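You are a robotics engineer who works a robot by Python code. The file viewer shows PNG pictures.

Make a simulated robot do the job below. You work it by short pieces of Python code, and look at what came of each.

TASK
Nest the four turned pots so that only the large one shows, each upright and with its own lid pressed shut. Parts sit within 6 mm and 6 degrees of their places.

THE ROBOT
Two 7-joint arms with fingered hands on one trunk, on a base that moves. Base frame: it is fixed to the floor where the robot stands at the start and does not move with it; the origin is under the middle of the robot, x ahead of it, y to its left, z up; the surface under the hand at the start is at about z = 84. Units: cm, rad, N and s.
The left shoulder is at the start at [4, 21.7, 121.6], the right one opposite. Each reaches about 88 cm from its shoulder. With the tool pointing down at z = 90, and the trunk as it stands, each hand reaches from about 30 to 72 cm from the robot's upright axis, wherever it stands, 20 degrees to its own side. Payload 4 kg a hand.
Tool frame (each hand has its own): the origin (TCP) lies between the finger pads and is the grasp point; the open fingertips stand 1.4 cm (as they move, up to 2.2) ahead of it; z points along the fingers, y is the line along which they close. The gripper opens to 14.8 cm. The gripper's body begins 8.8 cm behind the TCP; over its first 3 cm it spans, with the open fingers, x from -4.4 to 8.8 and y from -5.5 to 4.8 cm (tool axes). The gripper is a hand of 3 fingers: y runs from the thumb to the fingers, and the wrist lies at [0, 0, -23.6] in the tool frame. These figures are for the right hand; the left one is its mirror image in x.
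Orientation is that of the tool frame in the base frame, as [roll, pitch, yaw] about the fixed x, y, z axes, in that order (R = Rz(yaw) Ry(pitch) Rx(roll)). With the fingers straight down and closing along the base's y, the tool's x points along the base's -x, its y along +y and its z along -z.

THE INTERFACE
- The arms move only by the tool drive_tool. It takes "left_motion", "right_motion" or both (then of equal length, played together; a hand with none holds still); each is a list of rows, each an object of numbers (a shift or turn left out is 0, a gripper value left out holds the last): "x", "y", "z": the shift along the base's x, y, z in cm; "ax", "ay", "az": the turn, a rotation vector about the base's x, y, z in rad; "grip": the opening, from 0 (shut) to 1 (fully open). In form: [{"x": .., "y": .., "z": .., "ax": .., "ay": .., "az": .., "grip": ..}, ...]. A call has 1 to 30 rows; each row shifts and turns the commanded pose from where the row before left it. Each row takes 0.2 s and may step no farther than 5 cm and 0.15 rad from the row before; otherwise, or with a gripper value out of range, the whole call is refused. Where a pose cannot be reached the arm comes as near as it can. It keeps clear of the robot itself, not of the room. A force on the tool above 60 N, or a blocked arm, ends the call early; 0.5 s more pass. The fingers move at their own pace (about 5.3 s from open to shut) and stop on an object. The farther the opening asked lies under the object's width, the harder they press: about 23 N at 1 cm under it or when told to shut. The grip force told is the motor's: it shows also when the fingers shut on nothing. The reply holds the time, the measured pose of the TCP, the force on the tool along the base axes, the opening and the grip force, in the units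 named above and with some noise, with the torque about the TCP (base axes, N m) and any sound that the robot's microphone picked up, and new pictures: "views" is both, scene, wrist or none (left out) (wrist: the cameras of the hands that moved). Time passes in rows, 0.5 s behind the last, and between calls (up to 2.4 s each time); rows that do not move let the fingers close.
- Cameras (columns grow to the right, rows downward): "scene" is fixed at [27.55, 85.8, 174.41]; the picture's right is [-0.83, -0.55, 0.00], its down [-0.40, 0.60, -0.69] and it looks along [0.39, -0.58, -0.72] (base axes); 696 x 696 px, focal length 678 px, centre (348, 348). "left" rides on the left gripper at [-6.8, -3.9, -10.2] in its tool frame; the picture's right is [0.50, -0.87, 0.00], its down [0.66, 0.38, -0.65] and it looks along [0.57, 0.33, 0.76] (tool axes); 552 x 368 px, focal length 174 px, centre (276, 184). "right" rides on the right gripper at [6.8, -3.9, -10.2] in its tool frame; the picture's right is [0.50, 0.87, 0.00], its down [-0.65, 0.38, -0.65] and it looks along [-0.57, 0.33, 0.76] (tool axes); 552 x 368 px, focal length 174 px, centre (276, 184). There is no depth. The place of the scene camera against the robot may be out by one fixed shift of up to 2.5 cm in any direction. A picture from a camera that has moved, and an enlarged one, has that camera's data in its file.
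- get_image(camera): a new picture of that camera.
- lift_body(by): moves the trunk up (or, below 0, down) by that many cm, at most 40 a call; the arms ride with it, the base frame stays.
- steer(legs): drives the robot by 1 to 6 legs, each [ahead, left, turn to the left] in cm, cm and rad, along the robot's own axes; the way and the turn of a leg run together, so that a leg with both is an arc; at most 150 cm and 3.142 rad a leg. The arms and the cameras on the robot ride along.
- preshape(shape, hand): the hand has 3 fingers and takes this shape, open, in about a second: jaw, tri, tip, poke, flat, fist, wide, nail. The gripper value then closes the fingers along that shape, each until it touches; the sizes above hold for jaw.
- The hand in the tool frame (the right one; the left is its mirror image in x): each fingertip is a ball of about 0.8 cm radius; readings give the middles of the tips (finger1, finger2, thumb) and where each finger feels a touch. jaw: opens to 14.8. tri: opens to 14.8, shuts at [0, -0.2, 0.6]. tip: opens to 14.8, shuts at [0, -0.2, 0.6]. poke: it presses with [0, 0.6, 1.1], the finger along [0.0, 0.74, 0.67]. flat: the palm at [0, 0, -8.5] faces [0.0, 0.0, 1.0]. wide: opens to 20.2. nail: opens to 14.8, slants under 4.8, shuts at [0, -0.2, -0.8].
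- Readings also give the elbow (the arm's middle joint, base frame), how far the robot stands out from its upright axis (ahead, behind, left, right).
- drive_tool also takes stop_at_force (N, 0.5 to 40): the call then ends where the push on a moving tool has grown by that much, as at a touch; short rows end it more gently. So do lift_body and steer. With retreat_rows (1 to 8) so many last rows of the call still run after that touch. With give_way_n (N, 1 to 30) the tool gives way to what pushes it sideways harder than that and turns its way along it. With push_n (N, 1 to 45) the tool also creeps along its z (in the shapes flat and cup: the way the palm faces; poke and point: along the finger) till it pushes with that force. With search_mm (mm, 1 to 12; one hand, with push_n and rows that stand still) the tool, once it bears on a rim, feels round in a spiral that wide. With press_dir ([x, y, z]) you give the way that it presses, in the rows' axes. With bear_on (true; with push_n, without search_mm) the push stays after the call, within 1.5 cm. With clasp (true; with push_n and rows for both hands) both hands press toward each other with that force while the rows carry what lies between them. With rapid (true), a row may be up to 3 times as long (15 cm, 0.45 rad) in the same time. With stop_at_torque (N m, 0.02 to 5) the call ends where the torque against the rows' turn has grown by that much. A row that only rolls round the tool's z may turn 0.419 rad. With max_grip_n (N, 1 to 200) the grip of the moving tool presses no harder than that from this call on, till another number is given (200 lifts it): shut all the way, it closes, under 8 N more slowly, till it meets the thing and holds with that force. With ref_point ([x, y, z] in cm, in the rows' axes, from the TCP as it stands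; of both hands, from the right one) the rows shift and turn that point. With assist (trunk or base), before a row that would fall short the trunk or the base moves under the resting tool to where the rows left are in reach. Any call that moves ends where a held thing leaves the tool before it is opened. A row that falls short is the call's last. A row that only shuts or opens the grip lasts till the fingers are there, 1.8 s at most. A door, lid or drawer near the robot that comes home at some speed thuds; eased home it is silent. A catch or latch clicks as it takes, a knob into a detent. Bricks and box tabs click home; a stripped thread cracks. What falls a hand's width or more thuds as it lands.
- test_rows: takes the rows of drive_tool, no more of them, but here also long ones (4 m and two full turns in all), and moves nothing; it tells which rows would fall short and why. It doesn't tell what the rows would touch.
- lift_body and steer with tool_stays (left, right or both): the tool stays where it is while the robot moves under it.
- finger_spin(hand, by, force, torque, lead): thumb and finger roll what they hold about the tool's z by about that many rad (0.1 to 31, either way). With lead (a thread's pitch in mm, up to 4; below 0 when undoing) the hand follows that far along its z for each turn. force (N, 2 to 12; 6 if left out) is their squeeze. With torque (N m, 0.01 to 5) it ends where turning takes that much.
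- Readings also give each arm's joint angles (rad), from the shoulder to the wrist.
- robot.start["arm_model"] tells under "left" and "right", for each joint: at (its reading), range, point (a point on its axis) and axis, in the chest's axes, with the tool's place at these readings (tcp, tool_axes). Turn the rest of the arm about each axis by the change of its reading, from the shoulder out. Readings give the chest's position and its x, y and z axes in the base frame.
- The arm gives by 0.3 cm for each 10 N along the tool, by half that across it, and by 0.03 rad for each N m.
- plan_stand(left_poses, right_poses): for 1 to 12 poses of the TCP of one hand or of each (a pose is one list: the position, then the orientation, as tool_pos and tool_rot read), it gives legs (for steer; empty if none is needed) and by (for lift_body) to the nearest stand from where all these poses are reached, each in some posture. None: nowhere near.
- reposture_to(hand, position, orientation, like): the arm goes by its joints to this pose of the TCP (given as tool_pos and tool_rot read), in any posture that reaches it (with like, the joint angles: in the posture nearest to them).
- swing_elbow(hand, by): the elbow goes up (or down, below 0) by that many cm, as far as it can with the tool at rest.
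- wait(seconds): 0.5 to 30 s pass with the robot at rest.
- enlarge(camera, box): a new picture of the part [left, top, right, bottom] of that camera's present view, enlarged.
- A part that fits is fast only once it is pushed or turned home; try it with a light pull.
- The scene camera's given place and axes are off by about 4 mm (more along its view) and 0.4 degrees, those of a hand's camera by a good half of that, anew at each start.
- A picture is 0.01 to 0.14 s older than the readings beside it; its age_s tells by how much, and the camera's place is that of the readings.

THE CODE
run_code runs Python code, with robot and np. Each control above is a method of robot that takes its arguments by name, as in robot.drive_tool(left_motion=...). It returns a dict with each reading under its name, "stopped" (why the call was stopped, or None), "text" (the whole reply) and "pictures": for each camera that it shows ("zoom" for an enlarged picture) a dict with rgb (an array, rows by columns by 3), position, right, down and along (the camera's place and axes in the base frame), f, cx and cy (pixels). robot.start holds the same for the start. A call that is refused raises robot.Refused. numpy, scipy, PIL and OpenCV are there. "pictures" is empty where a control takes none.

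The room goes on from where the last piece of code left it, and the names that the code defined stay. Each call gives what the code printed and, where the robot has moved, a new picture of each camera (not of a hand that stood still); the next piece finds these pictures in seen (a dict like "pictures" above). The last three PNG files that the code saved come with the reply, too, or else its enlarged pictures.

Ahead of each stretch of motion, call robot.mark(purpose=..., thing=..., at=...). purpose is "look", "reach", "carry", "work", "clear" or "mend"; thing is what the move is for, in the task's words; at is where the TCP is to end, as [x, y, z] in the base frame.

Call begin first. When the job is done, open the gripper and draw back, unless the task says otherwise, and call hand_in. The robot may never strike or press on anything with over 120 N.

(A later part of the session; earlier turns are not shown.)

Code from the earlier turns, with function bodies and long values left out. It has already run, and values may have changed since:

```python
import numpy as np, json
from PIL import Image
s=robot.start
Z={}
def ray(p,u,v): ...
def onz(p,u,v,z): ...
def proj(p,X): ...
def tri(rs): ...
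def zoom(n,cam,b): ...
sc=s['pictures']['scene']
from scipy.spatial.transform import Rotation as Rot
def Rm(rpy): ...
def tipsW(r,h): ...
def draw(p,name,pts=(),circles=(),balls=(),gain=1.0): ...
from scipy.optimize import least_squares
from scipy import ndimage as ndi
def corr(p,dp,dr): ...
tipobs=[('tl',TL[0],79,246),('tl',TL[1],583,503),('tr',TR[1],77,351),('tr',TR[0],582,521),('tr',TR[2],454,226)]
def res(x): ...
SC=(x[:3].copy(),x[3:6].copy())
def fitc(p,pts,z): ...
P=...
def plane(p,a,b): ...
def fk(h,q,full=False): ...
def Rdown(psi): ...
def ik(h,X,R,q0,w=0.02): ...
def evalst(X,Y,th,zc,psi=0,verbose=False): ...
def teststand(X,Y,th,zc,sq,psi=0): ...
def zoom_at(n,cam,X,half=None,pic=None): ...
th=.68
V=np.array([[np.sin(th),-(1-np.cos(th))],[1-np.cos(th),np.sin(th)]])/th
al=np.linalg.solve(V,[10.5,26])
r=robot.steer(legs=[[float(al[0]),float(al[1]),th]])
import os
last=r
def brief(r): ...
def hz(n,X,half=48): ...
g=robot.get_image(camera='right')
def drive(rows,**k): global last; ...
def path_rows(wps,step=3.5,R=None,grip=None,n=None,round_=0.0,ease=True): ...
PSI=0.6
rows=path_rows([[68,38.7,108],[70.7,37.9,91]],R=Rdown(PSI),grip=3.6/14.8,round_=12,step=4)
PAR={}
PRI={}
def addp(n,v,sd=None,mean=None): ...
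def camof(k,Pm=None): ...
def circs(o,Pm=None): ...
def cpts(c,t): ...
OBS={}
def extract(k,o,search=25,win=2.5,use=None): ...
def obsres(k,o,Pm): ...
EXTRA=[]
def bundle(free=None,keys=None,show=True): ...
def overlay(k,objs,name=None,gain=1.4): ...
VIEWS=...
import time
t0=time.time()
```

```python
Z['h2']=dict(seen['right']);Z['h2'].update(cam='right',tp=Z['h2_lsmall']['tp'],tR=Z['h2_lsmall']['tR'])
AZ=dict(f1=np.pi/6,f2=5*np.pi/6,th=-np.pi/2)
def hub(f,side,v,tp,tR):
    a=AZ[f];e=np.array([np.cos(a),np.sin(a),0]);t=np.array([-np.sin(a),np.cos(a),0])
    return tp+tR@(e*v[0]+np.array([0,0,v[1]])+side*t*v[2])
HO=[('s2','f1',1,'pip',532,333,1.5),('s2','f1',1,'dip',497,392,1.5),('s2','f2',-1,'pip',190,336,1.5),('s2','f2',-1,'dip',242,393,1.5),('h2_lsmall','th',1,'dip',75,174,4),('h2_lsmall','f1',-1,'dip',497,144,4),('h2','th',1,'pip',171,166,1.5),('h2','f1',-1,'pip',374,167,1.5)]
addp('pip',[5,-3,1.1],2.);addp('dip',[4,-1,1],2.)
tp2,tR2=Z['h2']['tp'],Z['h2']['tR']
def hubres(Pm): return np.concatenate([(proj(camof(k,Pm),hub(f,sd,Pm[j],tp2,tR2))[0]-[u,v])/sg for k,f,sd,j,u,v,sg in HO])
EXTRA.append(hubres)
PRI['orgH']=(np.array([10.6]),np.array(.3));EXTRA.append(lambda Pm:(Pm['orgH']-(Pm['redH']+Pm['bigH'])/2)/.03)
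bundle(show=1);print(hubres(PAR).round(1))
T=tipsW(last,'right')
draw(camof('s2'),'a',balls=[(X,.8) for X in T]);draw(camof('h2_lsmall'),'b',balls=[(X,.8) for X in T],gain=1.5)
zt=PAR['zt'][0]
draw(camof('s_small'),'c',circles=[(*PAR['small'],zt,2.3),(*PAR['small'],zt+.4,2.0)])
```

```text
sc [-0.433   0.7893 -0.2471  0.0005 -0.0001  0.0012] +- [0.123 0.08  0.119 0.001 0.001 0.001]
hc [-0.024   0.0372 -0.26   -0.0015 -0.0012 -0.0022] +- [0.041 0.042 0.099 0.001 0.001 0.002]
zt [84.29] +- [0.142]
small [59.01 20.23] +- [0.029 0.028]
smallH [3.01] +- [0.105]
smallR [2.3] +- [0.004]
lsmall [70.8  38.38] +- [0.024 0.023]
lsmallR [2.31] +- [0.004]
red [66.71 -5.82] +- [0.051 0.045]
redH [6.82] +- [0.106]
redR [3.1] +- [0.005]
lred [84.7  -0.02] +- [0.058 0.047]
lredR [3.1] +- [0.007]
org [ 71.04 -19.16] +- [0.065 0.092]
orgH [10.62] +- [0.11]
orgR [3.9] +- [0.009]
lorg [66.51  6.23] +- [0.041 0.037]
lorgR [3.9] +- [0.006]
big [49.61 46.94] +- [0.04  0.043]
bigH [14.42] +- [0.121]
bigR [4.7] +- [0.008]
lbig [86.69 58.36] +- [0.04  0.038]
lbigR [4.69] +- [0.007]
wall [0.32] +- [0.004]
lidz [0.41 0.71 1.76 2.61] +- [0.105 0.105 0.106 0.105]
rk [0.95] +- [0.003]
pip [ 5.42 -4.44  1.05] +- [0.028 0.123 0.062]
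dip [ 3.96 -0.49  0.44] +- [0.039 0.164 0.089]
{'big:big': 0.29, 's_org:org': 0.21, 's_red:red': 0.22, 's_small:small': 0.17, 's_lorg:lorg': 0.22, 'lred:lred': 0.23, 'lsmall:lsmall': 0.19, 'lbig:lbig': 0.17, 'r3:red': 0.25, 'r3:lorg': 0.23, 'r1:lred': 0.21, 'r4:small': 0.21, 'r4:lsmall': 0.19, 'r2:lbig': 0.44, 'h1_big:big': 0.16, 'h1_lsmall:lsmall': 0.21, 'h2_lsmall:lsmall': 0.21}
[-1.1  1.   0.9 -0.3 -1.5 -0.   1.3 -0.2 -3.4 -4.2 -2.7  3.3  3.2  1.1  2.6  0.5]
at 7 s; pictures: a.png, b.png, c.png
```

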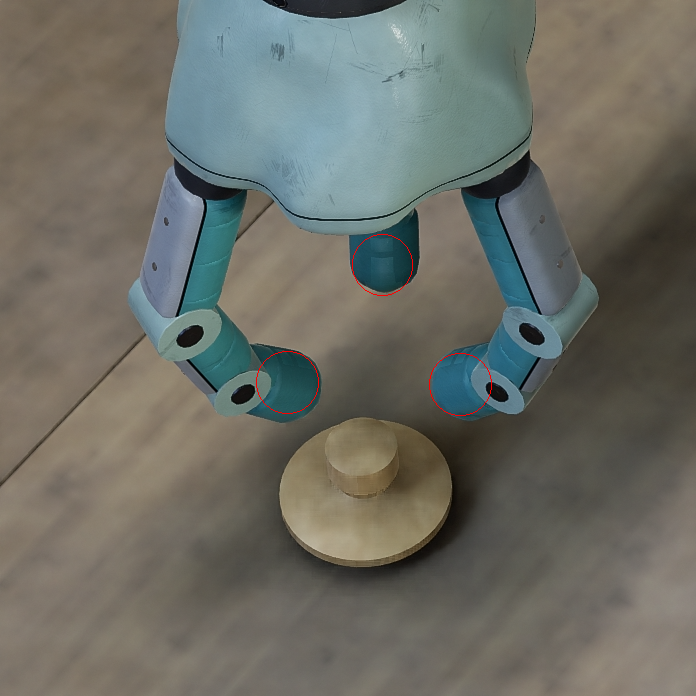

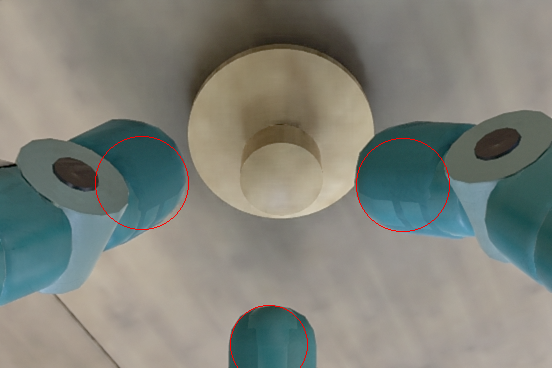

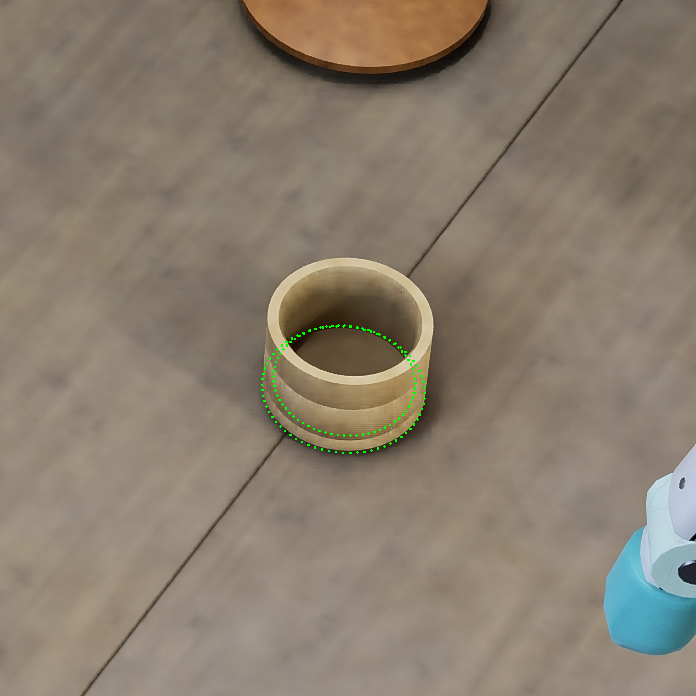

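```python
PRI['dip']=(np.array([4,-1,.95]),np.array([2,2,.07]));PRI['pip']=(np.array([5,-4,1.12]),np.array([2,2,.07]))
bundle(show=0);print(PAR['hc'],PAR['dip'],PAR['pip'],PAR['lsmall'],PAR['zt']+PAR['lidz'],hubres(PAR).round(1))
x,y=PAR['lsmall'];zk=PAR['zt'][0]+PAR['lidz'][2:].mean()
robot.mark(purpose='reach',thing='lid of the smallest pot',at=[x,y,zk+.6])
brief(drive(path_rows([[x,y,89.2],[x,y,zk+.6]],step=1.2,round_=1.5,R=Rdown(PSI),grip=3.0/14.8)))
hz('h3',[x,y,86.3],66);zoom_at('s3','scene',[x,y,88]);
T=tipsW(last,'right')
draw(camof('s3'),'s3',balls=[(X,.8) for X in T],circles=[c[:4] for c in circs('lsmall')]);draw(camof('h3'),'h3',balls=[(X,.8) for X in T],gain=1.5,circles=[c[:4] for c in circs('lsmall')])
```

```text
[-0.00960774  0.01123779 -0.26441172 -0.00152438 -0.00142409 -0.0018721 ] [ 4.06235786 -0.91907527  0.74666188] [ 5.43388545 -4.48983414  1.09032942] [70.81605748 38.37177661] [84.672718   84.97583138 86.02408725 86.87835759] [-1.2  1.2 -1.3 -0.4 -1.2  0.2  1.8 -0.3 -4.5 -5.1 -0.9  2.4  3.3  1.3  3.1  0.7]
t: 8.7
right_tool_pos: [70.81, 38.2, 87.19]
right_tool_rot: [3.136, -0.003, -2.542]
right_wrist_force: [0.8, 0.8, 0.3]
right_wrist_torque: [0.0, -0.01, 0.0]
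right_grip_width: 2.99
right_gripper_force: 0.1
right_fingertips: [[2.01, 1.24, 0.63], [-1.86, 1.12, 0.57], [0.03, -2.38, 0.58]]
right_joint angles: [1.349, 0.782, -1.553, 1.487, -2.231, 1.698, 1.864]
right joints allow a turn about the tool's z of: [1.571, -4.887]
robot x, y, heading: [10.57, 26.01, 0.692]
chest position: [10.68, 26.32, 121.46]
at 9 s; pictures: scene, right, s3.png, h3.png
```

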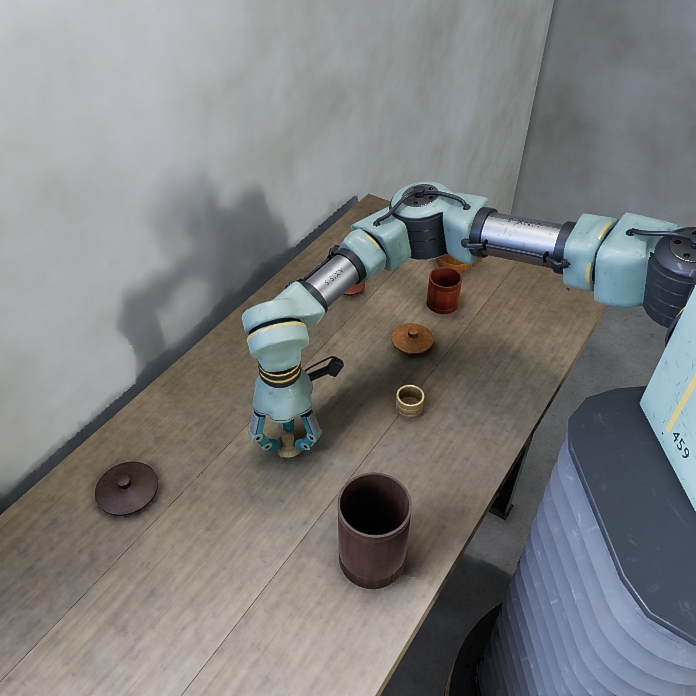

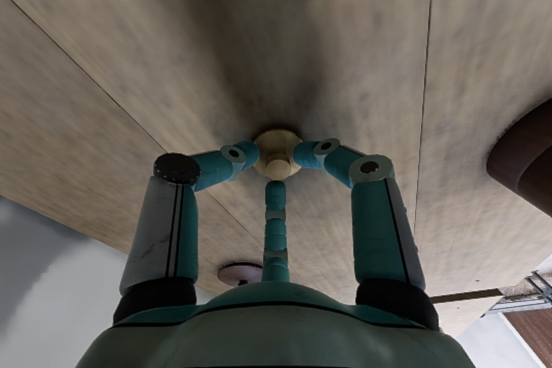

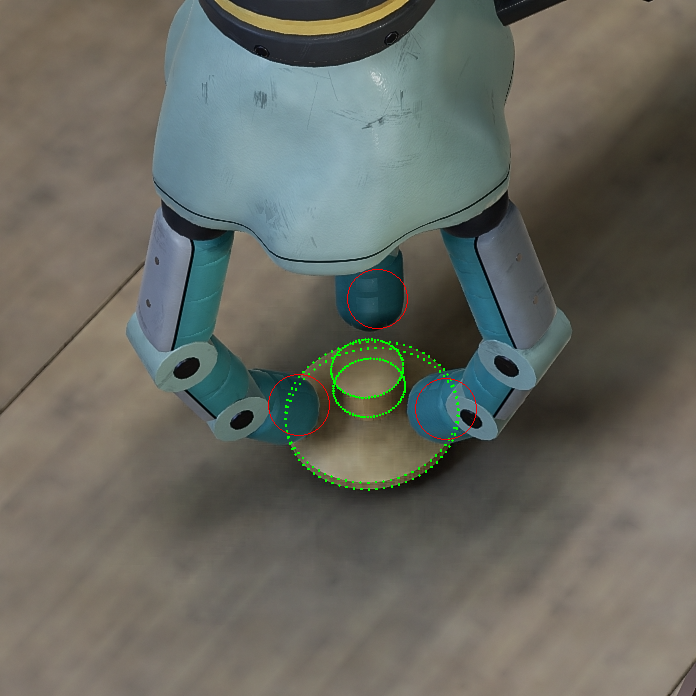

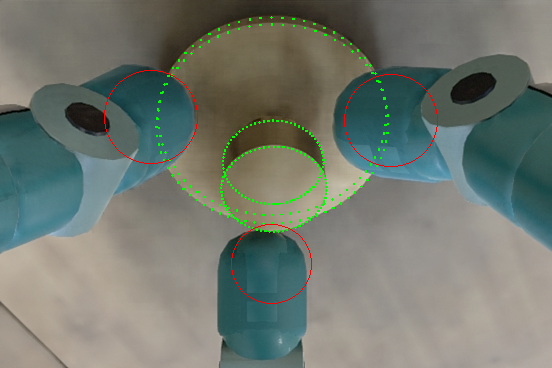

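```python
def camR(p):
    M=np.stack([p['right'],p['down'],p['along']],1);u,_,vt=np.linalg.svd(M);return u@vt
LOG=[(Z[k]['tp'],Z[k]['tR'],Z[k]['position'],camR(Z[k])) for k in ('r1','h1_big','h2','h3')]
for tp,tR,cp,cR in LOG: print((tR.T@(cp-tp)).round(2),Rot.from_matrix(tR.T@cR).as_rotvec().round(4))
def mount():
    Rc=Rot.from_matrix(np.array([tR.T@cR for tp,tR,cp,cR in LOG])).mean().as_matrix()
    return np.mean([(cR@Rc.T).T@(cp-tp) for tp,tR,cp,cR in LOG],0),Rc
def tool_of(p):
    m,Rc=mount();R=camR(p)@Rc.T;return p['position']-R@m,R
print(mount())
for k in ('r1','h1_big','h2','h3'):
    a,b=tool_of(Z[k]);print(a.round(2),Rot.from_matrix(b).as_euler('xyz').round(4))
print(seen['right']['position'],Z['h3']['position'])
```

```text
[  6.7   -3.89 -10.02] [-0.6455 -0.372   0.9984]
[  6.74  -4.13 -10.17] [-0.6445 -0.373   1.0025]
[  6.77  -3.98 -10.06] [-0.6438 -0.3704  1.0015]
[  6.63  -3.97 -10.01] [-0.6452 -0.3746  1.0024]
(array([  6.71015058,  -3.99308908, -10.06414234]), array([[ 0.49971037, -0.65560096, -0.56610682],
       [ 0.86619255,  0.37829208,  0.32650508],
       [ 0.00009668, -0.65351548,  0.75691314]]))
[ 38.19  -2.75 117.22] [-3.1411 -0.0034 -3.1414]
[ 41.42  48.56 117.31] [-3.1399 -0.004  -2.4474]
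[70.52 37.51 91.1 ] [-3.1391  0.0018 -2.5436]
[70.89 38.26 87.15] [ 3.1361 -0.0015 -2.5438]
[67.63 31.15 97.2 ] [67.63 31.15 97.2 ]
at 9 s; pictures: none, as the robot has not moved
```

```python
def update():
    global TP,TRm,curpic
    curpic=robot.get_image(camera='right')['pictures']['right']
    LOG.append((np.array(last['right_tool_pos']),Rm(last['right_tool_rot']),curpic['position'],camR(curpic)))
    TP,TRm=tool_of(curpic)
TP,TRm=tool_of(Z['h3'])
def drive(rows,**k):
    global last
    last=robot.drive_tool(right_motion=rows,**k);update();last['right_tool_pos']=list(TP);last['right_tool_rot']=list(Rot.from_matrix(TRm).as_euler('xyz'));return last
def brief(r):
    for l in r['text'].split('\n'):
        if not l.startswith(('left','trunk','stands','chest','right_shape','right_elbow','robot x','right joints allow')): print(l)
    print('TP',TP.round(2),'tilt',TRm[:2,2].round(4))
def hz(n,X,half=48):
    z=zoom_at(n,'right',X,half);z['tp'],z['tR']=TP.copy(),TRm.copy();addp('v'+str(np.round(z['tp'],2)),np.zeros(6),[.01]*3+[.0003]*3);return z
robot.mark(purpose='reach',thing='lid of the smallest pot',at=[x,y,zk+.6])
brief(drive([dict(grip=0.0),dict(grip=0.0),dict(grip=0.0)]))
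hz('h4',[x,y,86.3],66);zoom_at('s4','scene',[x,y,88]);
def show(hk,sk,objs):
    T=tipsW(last,'right');C=[c[:4] for o in objs for c in circs(o) if not c[4]]
    draw(camof(sk),sk,balls=[(X,.8) for X in T],circles=C,gain=1.2);draw(camof(hk),hk,balls=[(X,.8) for X in T],gain=1.5,circles=C)
show('h4','s4',['lsmall'])
```

```text
t: 10.2
right_tool_pos: [70.79, 38.19, 87.19]
right_tool_rot: [3.136, -0.003, -2.542]
right_wrist_force: [0.2, -0.3, -0.7]
right_mean force: [0.09, 0.03, 0.14]
right_wrist_torque: [0.02, -0.03, -0.01]
right_grip_width: 1.45
right_gripper_force: 22.9
right_fingertips: [[1.38, 0.77, 0.5], [-1.05, 0.72, 0.6], [-0.01, -1.34, 0.55]]
right_touch: [[0.98, 0.48, 0.5], [-0.74, 0.43, 0.47], [0.15, -0.78, 0.55]]
right_joint angles: [1.349, 0.782, -1.553, 1.487, -2.231, 1.698, 1.866]
TP [70.85 38.25 87.16] tilt [-0.0043  0.0033]
at 10 s; pictures: scene, right, s4.png, h4.png
```

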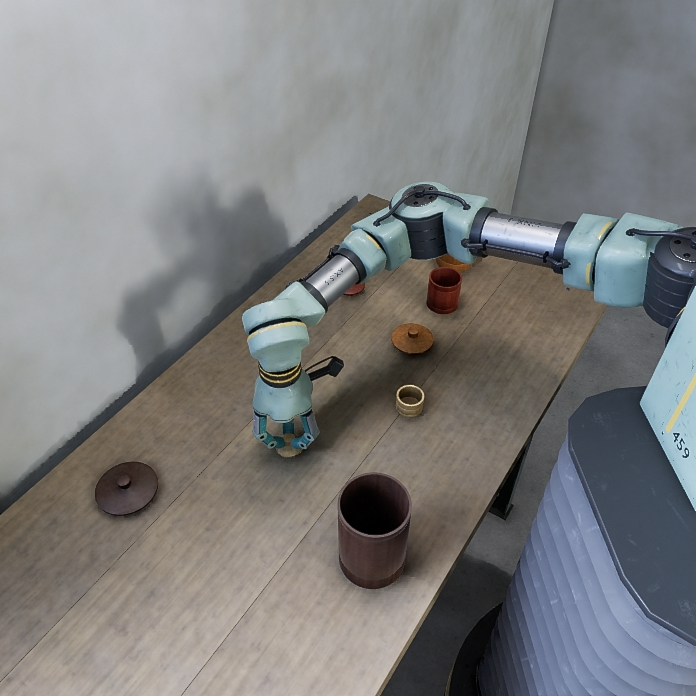

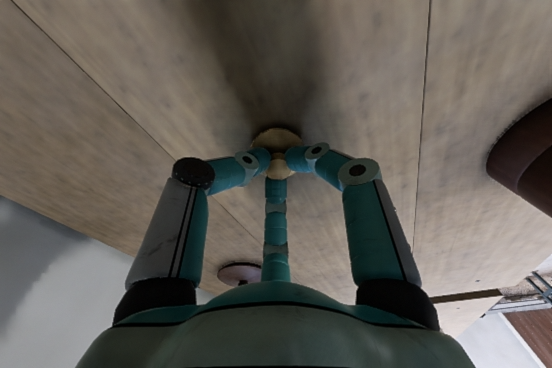

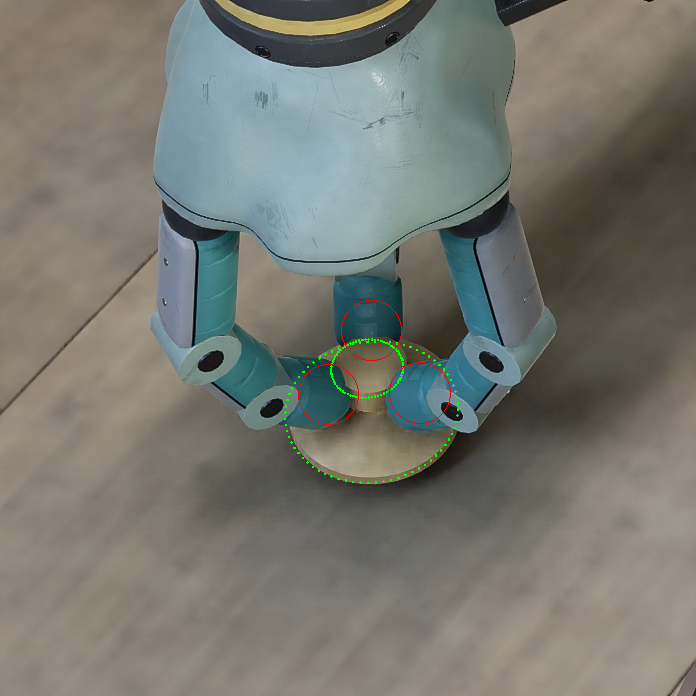

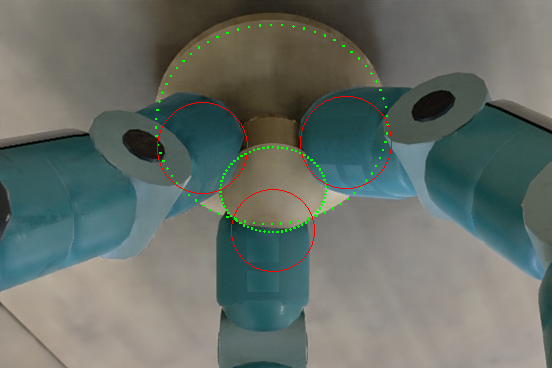

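```python
def fit_held(o,tag,hk,sk,guess,search=14,extra_free=(),show_=True):
    n=o+'@'+tag;addp(n,guess,.5)
    ks=[k for k in (hk,sk) if k]
    for k in ks: print(k,n,extract(k,n,search=search))
    bundle(free=[n],keys=[(k,n) for k in ks],show=False)
    for k in ks: extract(k,n,search=0)
    bundle(free=[n],keys=[(k,n) for k in ks],show=show_);return n
n=fit_held('lsmall','4','h4','s4',[x,y,PAR['zt'][0]])
off=PAR[n]-TP;print('offset',off)
tx,ty=PAR['small']-off[:2]
robot.mark(purpose='carry',thing='lid of the smallest pot',at=[tx,ty,89.8])
brief(drive(path_rows([[TP[0],TP[1],94],[tx,ty,95],[tx,ty,91.2]],step=3,round_=4,R=Rdown(PSI))))
hz('h5',[tx,ty,88.6],72);zoom_at('s5','scene',[tx,ty,89]);
addp('lsmall@5',TP+off,.5)
show('h5','s5',['small','lsmall@5'])
```

```text
h4 lsmall@4 (array([-1.  , -3.  ,  1.02]), [35, 30, 12, 5])
s4 lsmall@4 (array([ 3., -5.,  1.]), [37, 30, 10, 5])
lsmall@4 [70.78 38.24 84.36] +- [0.007 0.004 0.01 ]
{'h4:lsmall@4': 0.28, 's4:lsmall@4': 0.38}
offset [-0.0699631  -0.01066981 -2.79511443]
t: 12.2
right_tool_pos: [64.96, 29.15, 94.5]
right_tool_rot: [3.136, 0.002, -2.543]
right_wrist_force: [1.0, -0.5, -1.3]
right_wrist_torque: [0.02, 0.01, -0.01]
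right_grip_width: 0.24
right_gripper_force: 0.1
right_fingertips: [[0.95, 0.54, 0.64], [-0.69, 0.34, 0.66], [0.08, -0.94, 0.58]]
right_joint angles: [1.456, 1.08, -1.531, 1.974, -2.232, 1.852, 1.976]
heard: thud
stopped in row 8 (right hand): the held thing left the tool; the commanded pose is now the measured one
TP [64.94 29.1  94.52] tilt [-0.0037  0.0047]
at 12 s; pictures: scene, right, s5.png, h5.png
```

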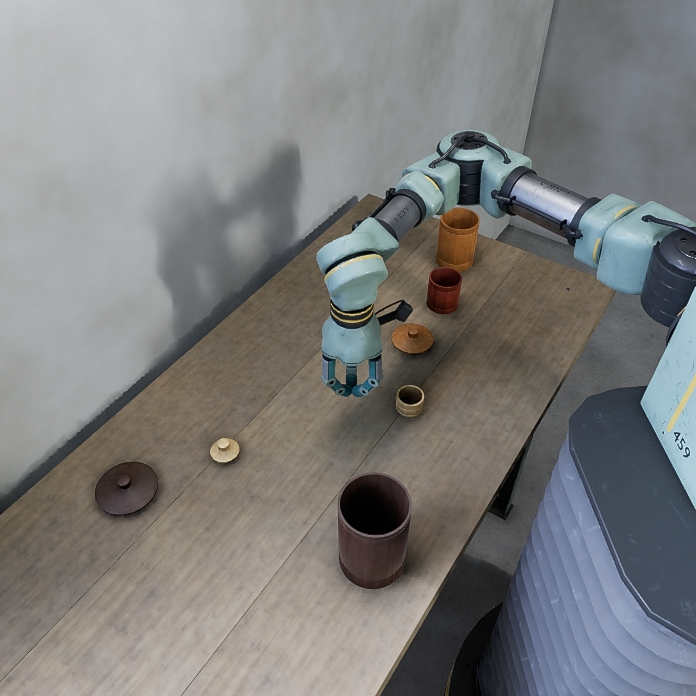

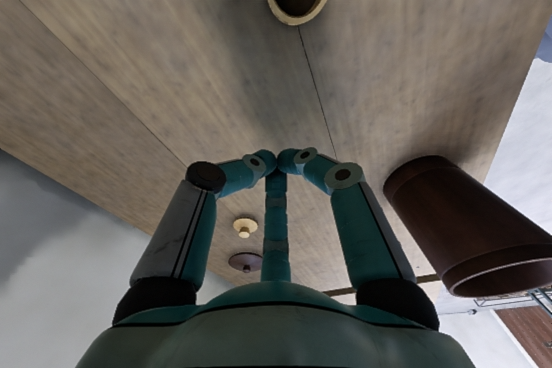

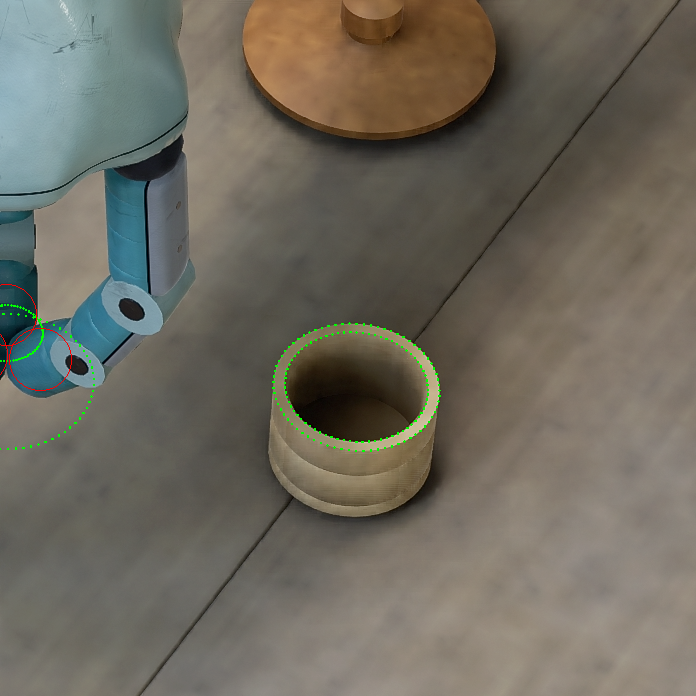

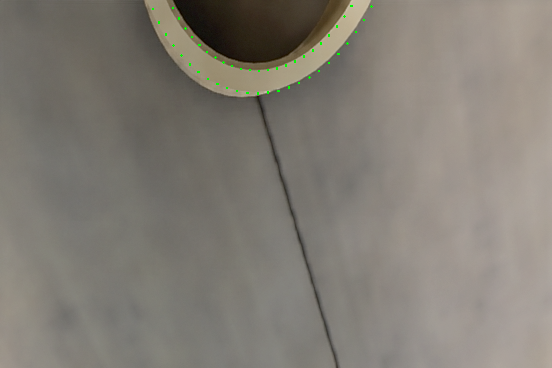

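```python
Z['full']=dict(seen['scene'],cam='scene')
g=onz(camof('full'),224.5,449.5,85.0);print(g)
hz('h6',[g[0],g[1],85.5],46);zoom_at('s6','scene',[g[0],g[1],85.5])
n=fit_held('lsmall','6','h6','s6',[g[0],g[1],PAR['zt'][0]],search=20)
overlay('h6',[n]);
Image.fromarray(Z['s6']['rgb'][230:460,230:460]).resize((920,920),Image.LANCZOS).save('a.png')
Image.fromarray(Z['h6']['rgb'][84:284,156:396]).resize((960,800),Image.LANCZOS).save('b.png')
print(robot.test_rows(right_motion=path_rows([[*PAR[n][:2],93],[*PAR[n][:2],86.6]],round_=4))['text'])
```

```text
[78.88769802 44.72501439 85.        ]
h6 lsmall@6 (array([-1.,  1.,  1.]), [80, 30, 44, 13])
s6 lsmall@6 (array([1., 3., 1.]), [85, 30, 42, 13])
lsmall@6 [78.8  44.77 84.26] +- [0.008 0.005 0.009]
{'h6:lsmall@6': 1.02, 's6:lsmall@6': 0.24}
every row is in reach
right fingertips at the last pose, as now bent (base frame): [[77.8, 44.8, 85.8], [79.1, 45.5, 85.9], [79.2, 44.2, 85.9]]
at 12 s; pictures: scene, o_h6.png, a.png, b.png
```

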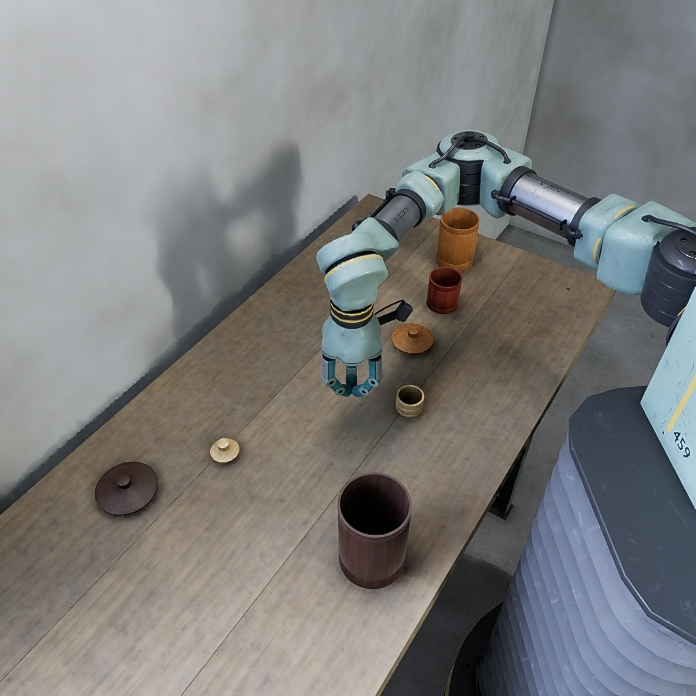

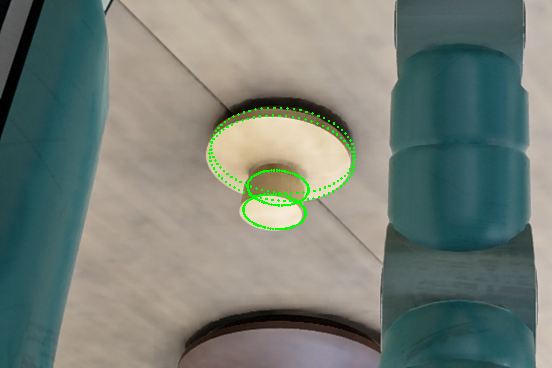

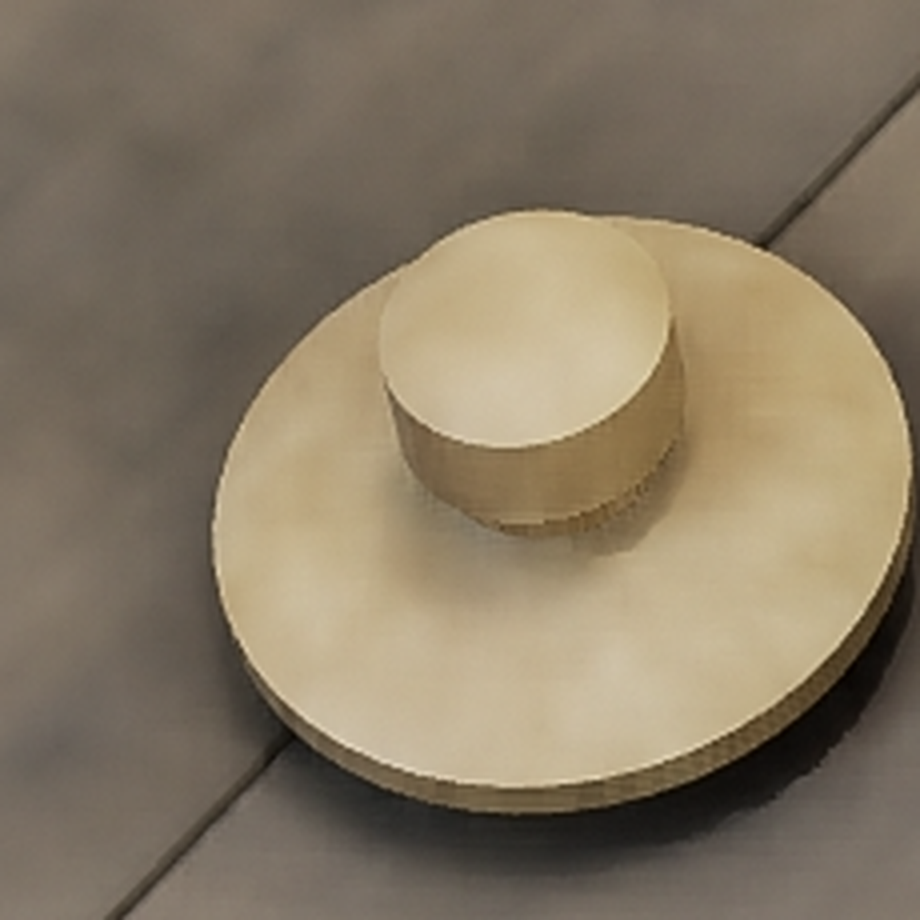

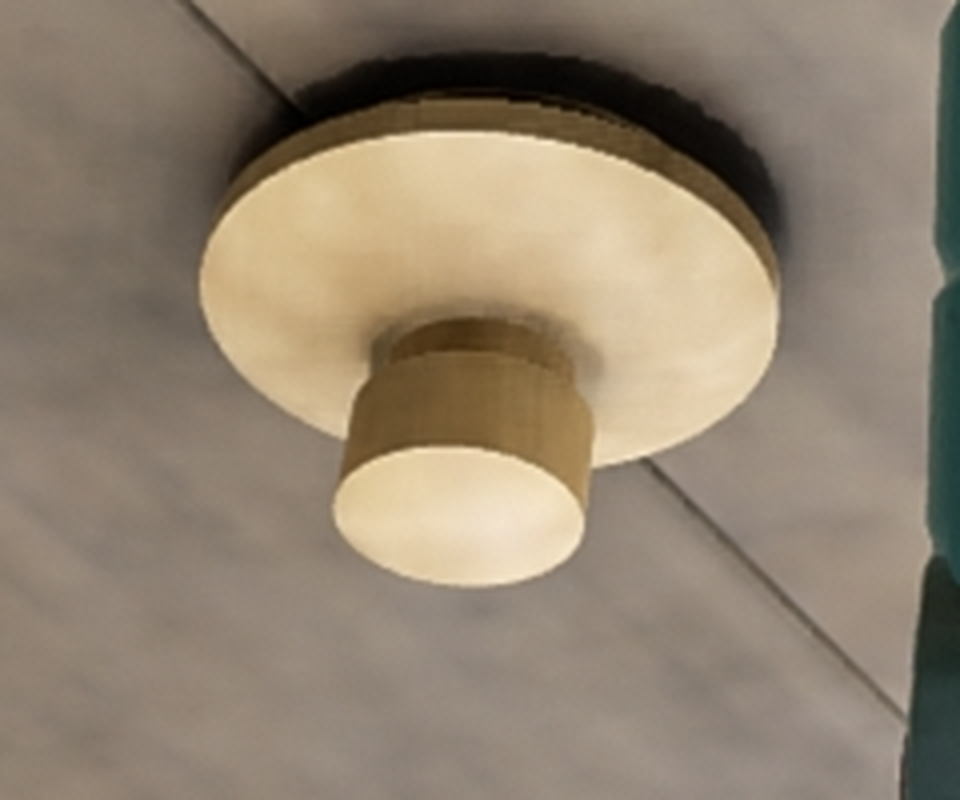

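```python
x,y=PAR['lsmall@6'][:2]
robot.mark(purpose='mend',thing='lid of the smallest pot',at=[x,y,86.7])
brief(drive(path_rows([[x,y,93.5],[x,y,87.6]],step=3,round_=5,R=Rdown(PSI),grip=3.2/14.8)))
hz('h7',[x,y,86.3],66);zoom_at('s7','scene',[x,y,88]);
show('h7','s7',['lsmall@6'])
n=fit_held('lsmall','7','h7',None,PAR['lsmall@6'],search=20)
print('rel',PAR[n]-TP)
```

```text
t: 15.6
right_tool_pos: [78.68, 44.85, 87.63]
right_tool_rot: [-3.14, 0.0, -2.541]
right_wrist_force: [0.5, -0.3, -0.4]
right_wrist_torque: [-0.04, 0.02, -0.02]
right_grip_width: 3.25
right_gripper_force: 0.0
right_fingertips: [[2.04, 1.17, 0.55], [-2.2, 1.2, 0.56], [-0.02, -2.4, 0.6]]
right_joint angles: [1.396, 0.483, -1.552, 0.829, -2.166, 1.702, 1.499]
TP [78.67 44.89 87.7 ] tilt [ 0.0023 -0.0001]
h7 lsmall@7 (array([-1.,  4.,  1.]), [52, 28, 40, 14])
lsmall@7 [78.83 44.79 84.35] +- [0.007 0.011 0.022]
{'h7:lsmall@7': 0.22}
rel [ 0.16167082 -0.09761801 -3.3431883 ]
at 16 s; pictures: scene, right, s7.png, h7.png
```

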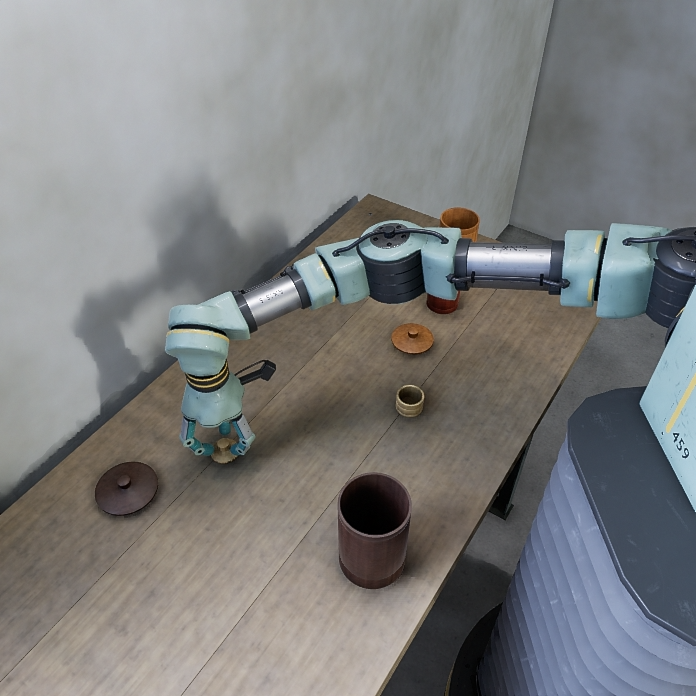

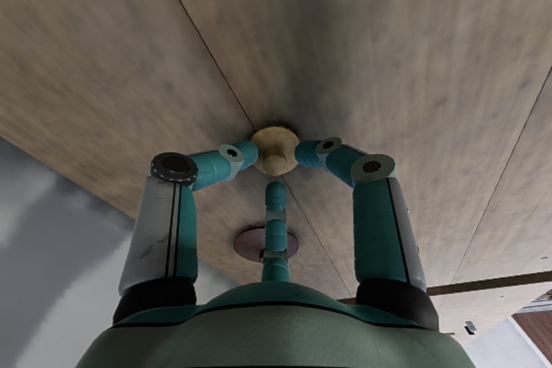

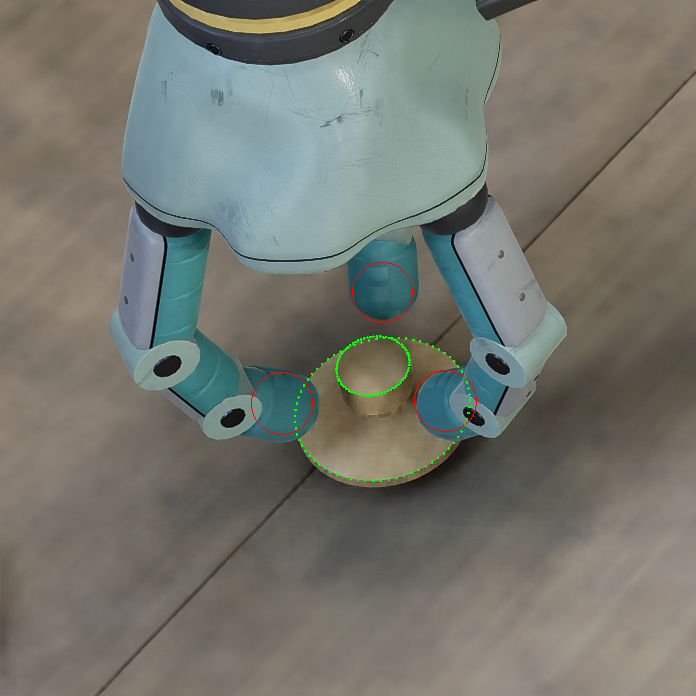

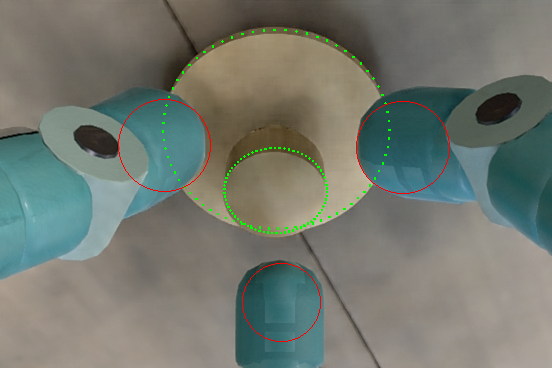

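```python
robot.mark(purpose='mend',thing='lid of the smallest pot',at=[x,y,86.6])
rows=[dict(x=.08,y=-.05,z=-.3,grip=2.6/14.8),dict(x=.08,y=-.05,z=-.3)]+[dict(z=-.1)]*9
brief(drive(rows,stop_at_force=2.0,max_grip_n=6))
hz('h8',[x,y,86.0],66);zoom_at('s8','scene',[x,y,88]);
show('h8','s8',['lsmall@6'])
n=fit_held('lsmall','8','h8',None,PAR['lsmall@6'],search=20)
print('rel',PAR[n]-TP)
```

```text
t: 18.1
right_tool_pos: [78.99, 44.7, 86.58]
right_tool_rot: [-3.141, -0.001, -2.543]
right_wrist_force: [0.1, 0.1, 2.2]
right_wrist_torque: [0.01, 0.03, -0.01]
right_grip_width: 2.67
right_gripper_force: 0.0
right_fingertips: [[1.79, 1.08, 0.55], [-1.81, 0.97, 0.55], [-0.01, -2.03, 0.55]]
right_touch: [[1.87, 0.66, 1.45], [-1.67, 0.9, 1.51], -]
right_joint angles: [1.379, 0.475, -1.546, 0.798, -2.161, 1.681, 1.487]
stopped in row 10 (right hand): the force on the tool changed by as much as was asked; the commanded pose now lies on the row's line, as far along as the tool got
TP [78.86 44.67 86.64] tilt [ 0.0006 -0.0013]
h8 lsmall@8 (array([0., 4., 1.]), [43, 24, 31, 13])
lsmall@8 [78.81 44.79 84.37] +- [0.007 0.012 0.023]
{'h8:lsmall@8': 0.2}
rel [-0.04954256  0.1119743  -2.27477844]
at 18 s; pictures: scene, right, s8.png, h8.png
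```

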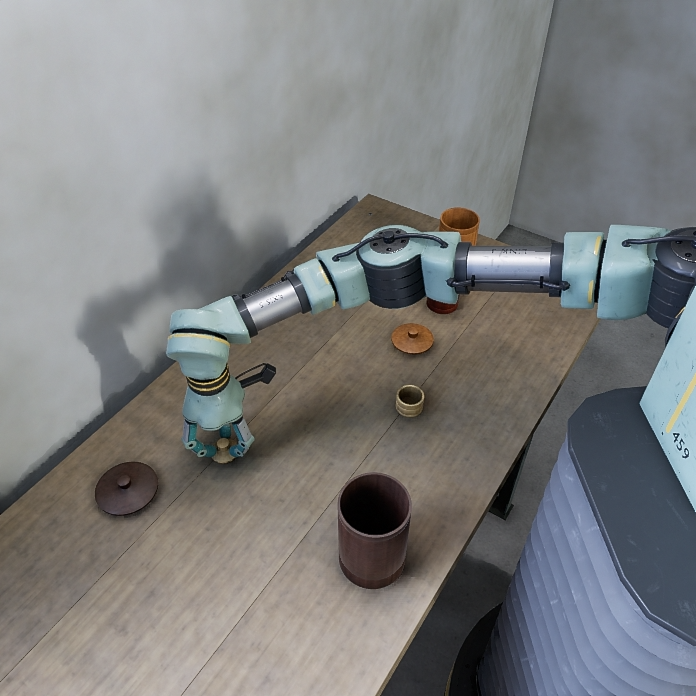

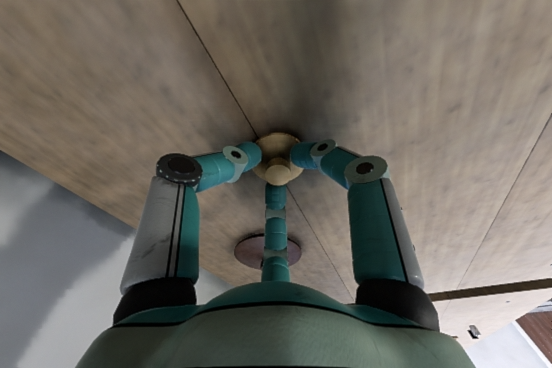

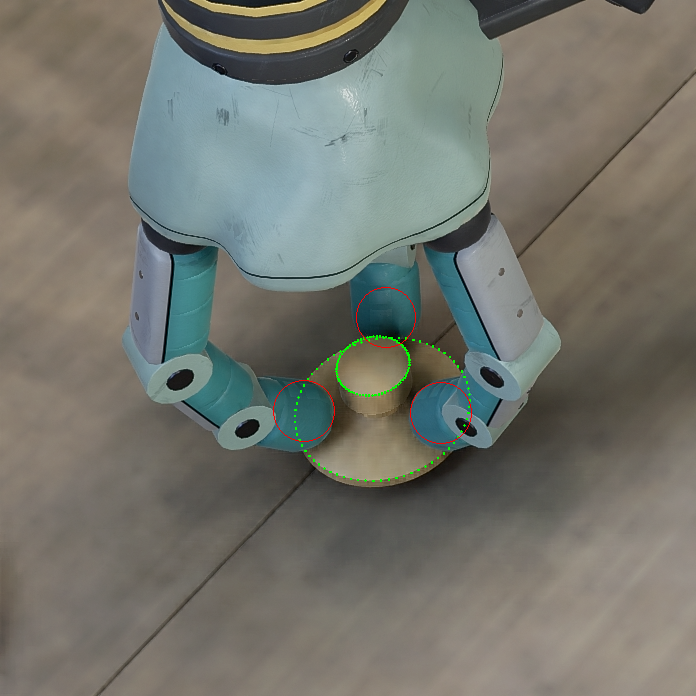

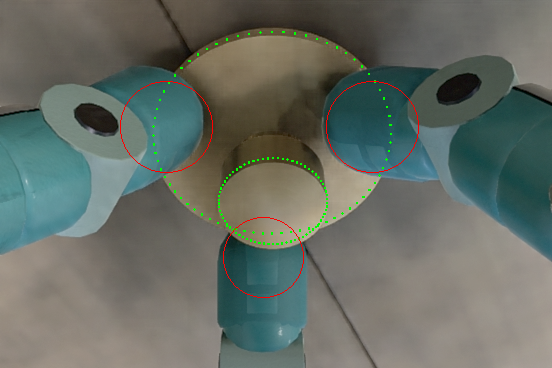

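```python
robot.mark(purpose='mend',thing='lid of the smallest pot',at=[x,y,87.8])
brief(drive([dict(x=-.04,y=.08,z=.1,grip=0.0),dict(grip=0.0),dict(grip=0.0)],max_grip_n=6))
hz('h9',[x,y,86.0],66)
if last['right_gripper_force']>3:
    brief(drive([dict(z=.3),dict(z=.4),dict(z=.3)]))
    hz('h10',[x,y,87.0],66);zoom_at('s10','scene',[x,y,88])
    n=fit_held('lsmall','10','h10','s10',PAR['lsmall@6']+[0,0,1],search=20)
    show('h10','s10',[n]);print('rel',PAR[n]-TP)
```

```text
t: 19.3
right_tool_pos: [78.93, 44.82, 86.62]
right_tool_rot: [-3.141, 0.0, -2.543]
right_wrist_force: [-1.0, 0.0, 0.3]
right_mean force: [0.02, 0.29, 1.52]
right_wrist_torque: [0.02, 0.01, -0.01]
right_grip_width: 1.34
right_gripper_force: 4.3
right_fingertips: [[1.39, 0.81, 0.56], [-1.28, 0.66, 0.56], [-0.04, -1.55, 0.59]]
right_touch: [[1.03, 0.4, 0.82], [-0.98, 0.38, 0.98], [0.09, -0.89, 0.54]]
right_joint angles: [1.381, 0.475, -1.548, 0.803, -2.161, 1.682, 1.491]
TP [78.92 44.72 86.76] tilt [ 0.0015 -0.0011]
t: 20.4
right_tool_pos: [78.9, 44.68, 87.47]
right_tool_rot: [-3.139, -0.001, -2.543]
right_wrist_force: [-0.9, 0.3, 0.6]
right_wrist_torque: [0.02, 0.0, 0.01]
right_grip_width: 1.43
right_gripper_force: 5.5
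right_fingertips: [[1.39, 0.81, 0.56], [-1.28, 0.66, 0.56], [-0.04, -1.55, 0.59]]
right_touch: [[0.97, 0.38, 0.69], [-0.92, 0.4, 0.63], [0.07, -0.94, 0.6]]
right_joint angles: [1.396, 0.48, -1.553, 0.815, -2.162, 1.7, 1.489]
TP [78.98 44.73 87.62] tilt [ 0.002  -0.0006]
h10 lsmall@10 (array([-11.,  -4.,   1.]), [35, 30, 19, 6])
s10 lsmall@10 (array([2., 0., 1.]), [34, 27, 17, 5])
lsmall@10 [78.98 44.71 85.03] +- [0.009 0.006 0.014]
{'h10:lsmall@10': 0.48, 's10:lsmall@10': 1.08}
rel [ 0.00560933 -0.0197709  -2.58614091]
at 20 s; pictures: scene, right, h9.png, s10.png, h10.png
```

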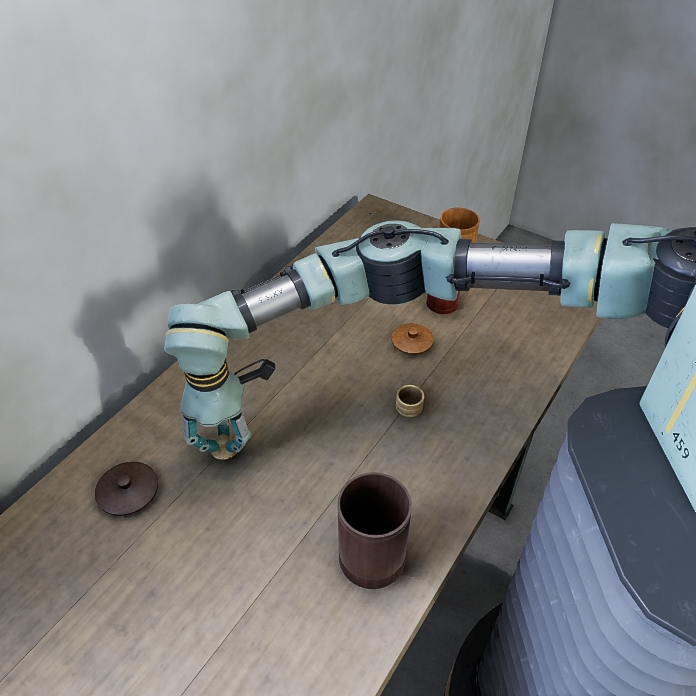

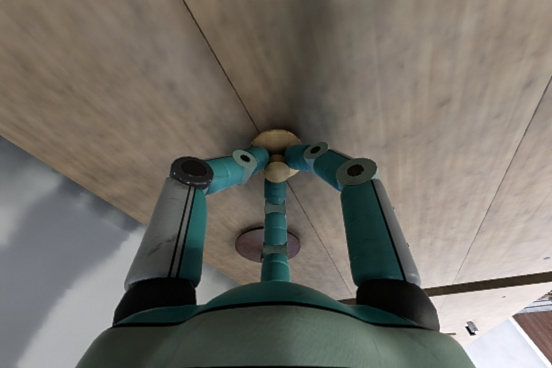

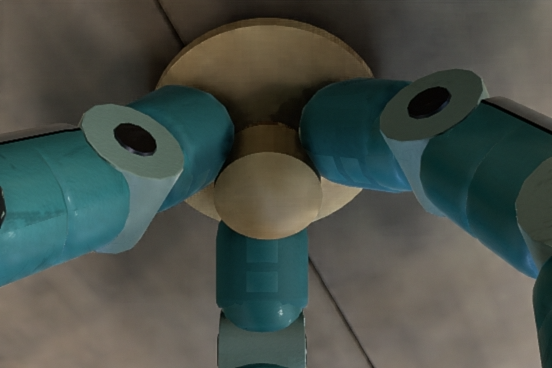

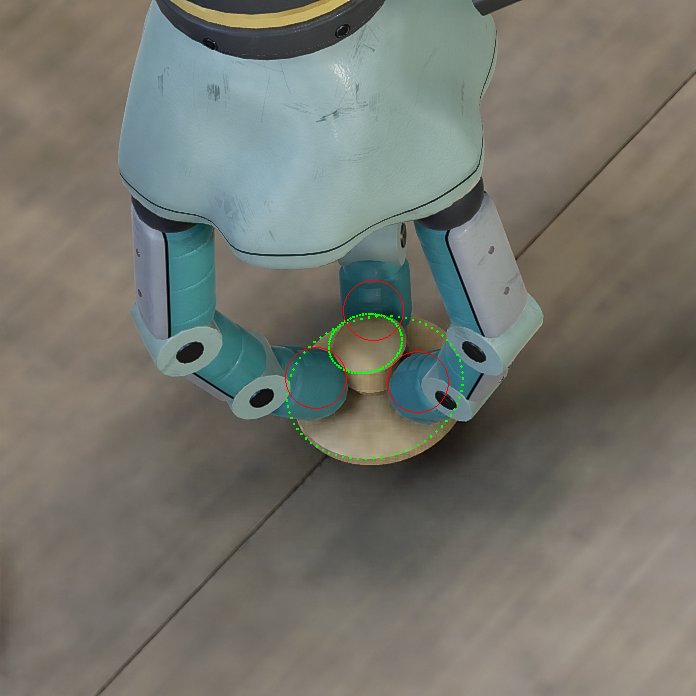

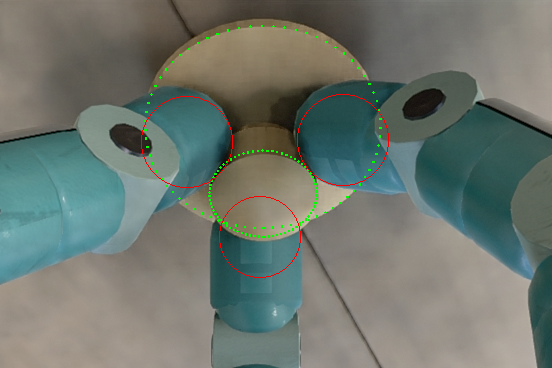

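```python
n=fit_held('lsmall','10','h10',None,PAR['lsmall@10'],search=10);off=PAR[n]-TP;print(off)
tx,ty=PAR['small']-off[:2]
robot.mark(purpose='carry',thing='lid of the smallest pot',at=[tx,ty,89.4])
brief(drive(path_rows([[TP[0]-1,TP[1]-1.2,92],[tx,ty,92.5],[tx,ty,90.7]],step=2.8,round_=3,R=Rdown(PSI))))
hz('h11',[tx,ty,88.3],72);zoom_at('s11','scene',[tx,ty,89]);
addp('lsmall@11',TP+off,.5)
show('h11','s11',['small','lsmall@11'])
```

```text
h10 lsmall@10 (array([-1.  ,  1.  ,  1.01]), [35, 30, 11, 4])
lsmall@10 [78.95 44.61 85.28] +- [0.011 0.016 0.037]
{'h10:lsmall@10': 0.37}
[-0.02870616 -0.11848559 -2.33863178]
t: 25.2
right_tool_pos: [58.94, 20.45, 90.61]
right_tool_rot: [-3.141, -0.001, -2.543]
right_wrist_force: [0.0, 0.6, -0.1]
right_wrist_torque: [0.05, 0.01, -0.01]
right_grip_width: 1.45
right_gripper_force: 6.2
right_fingertips: [[1.4, 0.78, 0.65], [-1.25, 0.73, 0.57], [-0.04, -1.55, 0.59]]
right_touch: [[0.92, 0.43, 0.65], [-0.77, 0.45, 0.73], [-0.01, -0.91, 0.63]]
right_joint angles: [1.283, 1.323, -1.518, 2.281, -2.313, 1.737, 2.103]
TP [58.95 20.46 90.53] tilt [ 0.001  -0.0016]
at 25 s; pictures: scene, right, s11.png, h11.png
```

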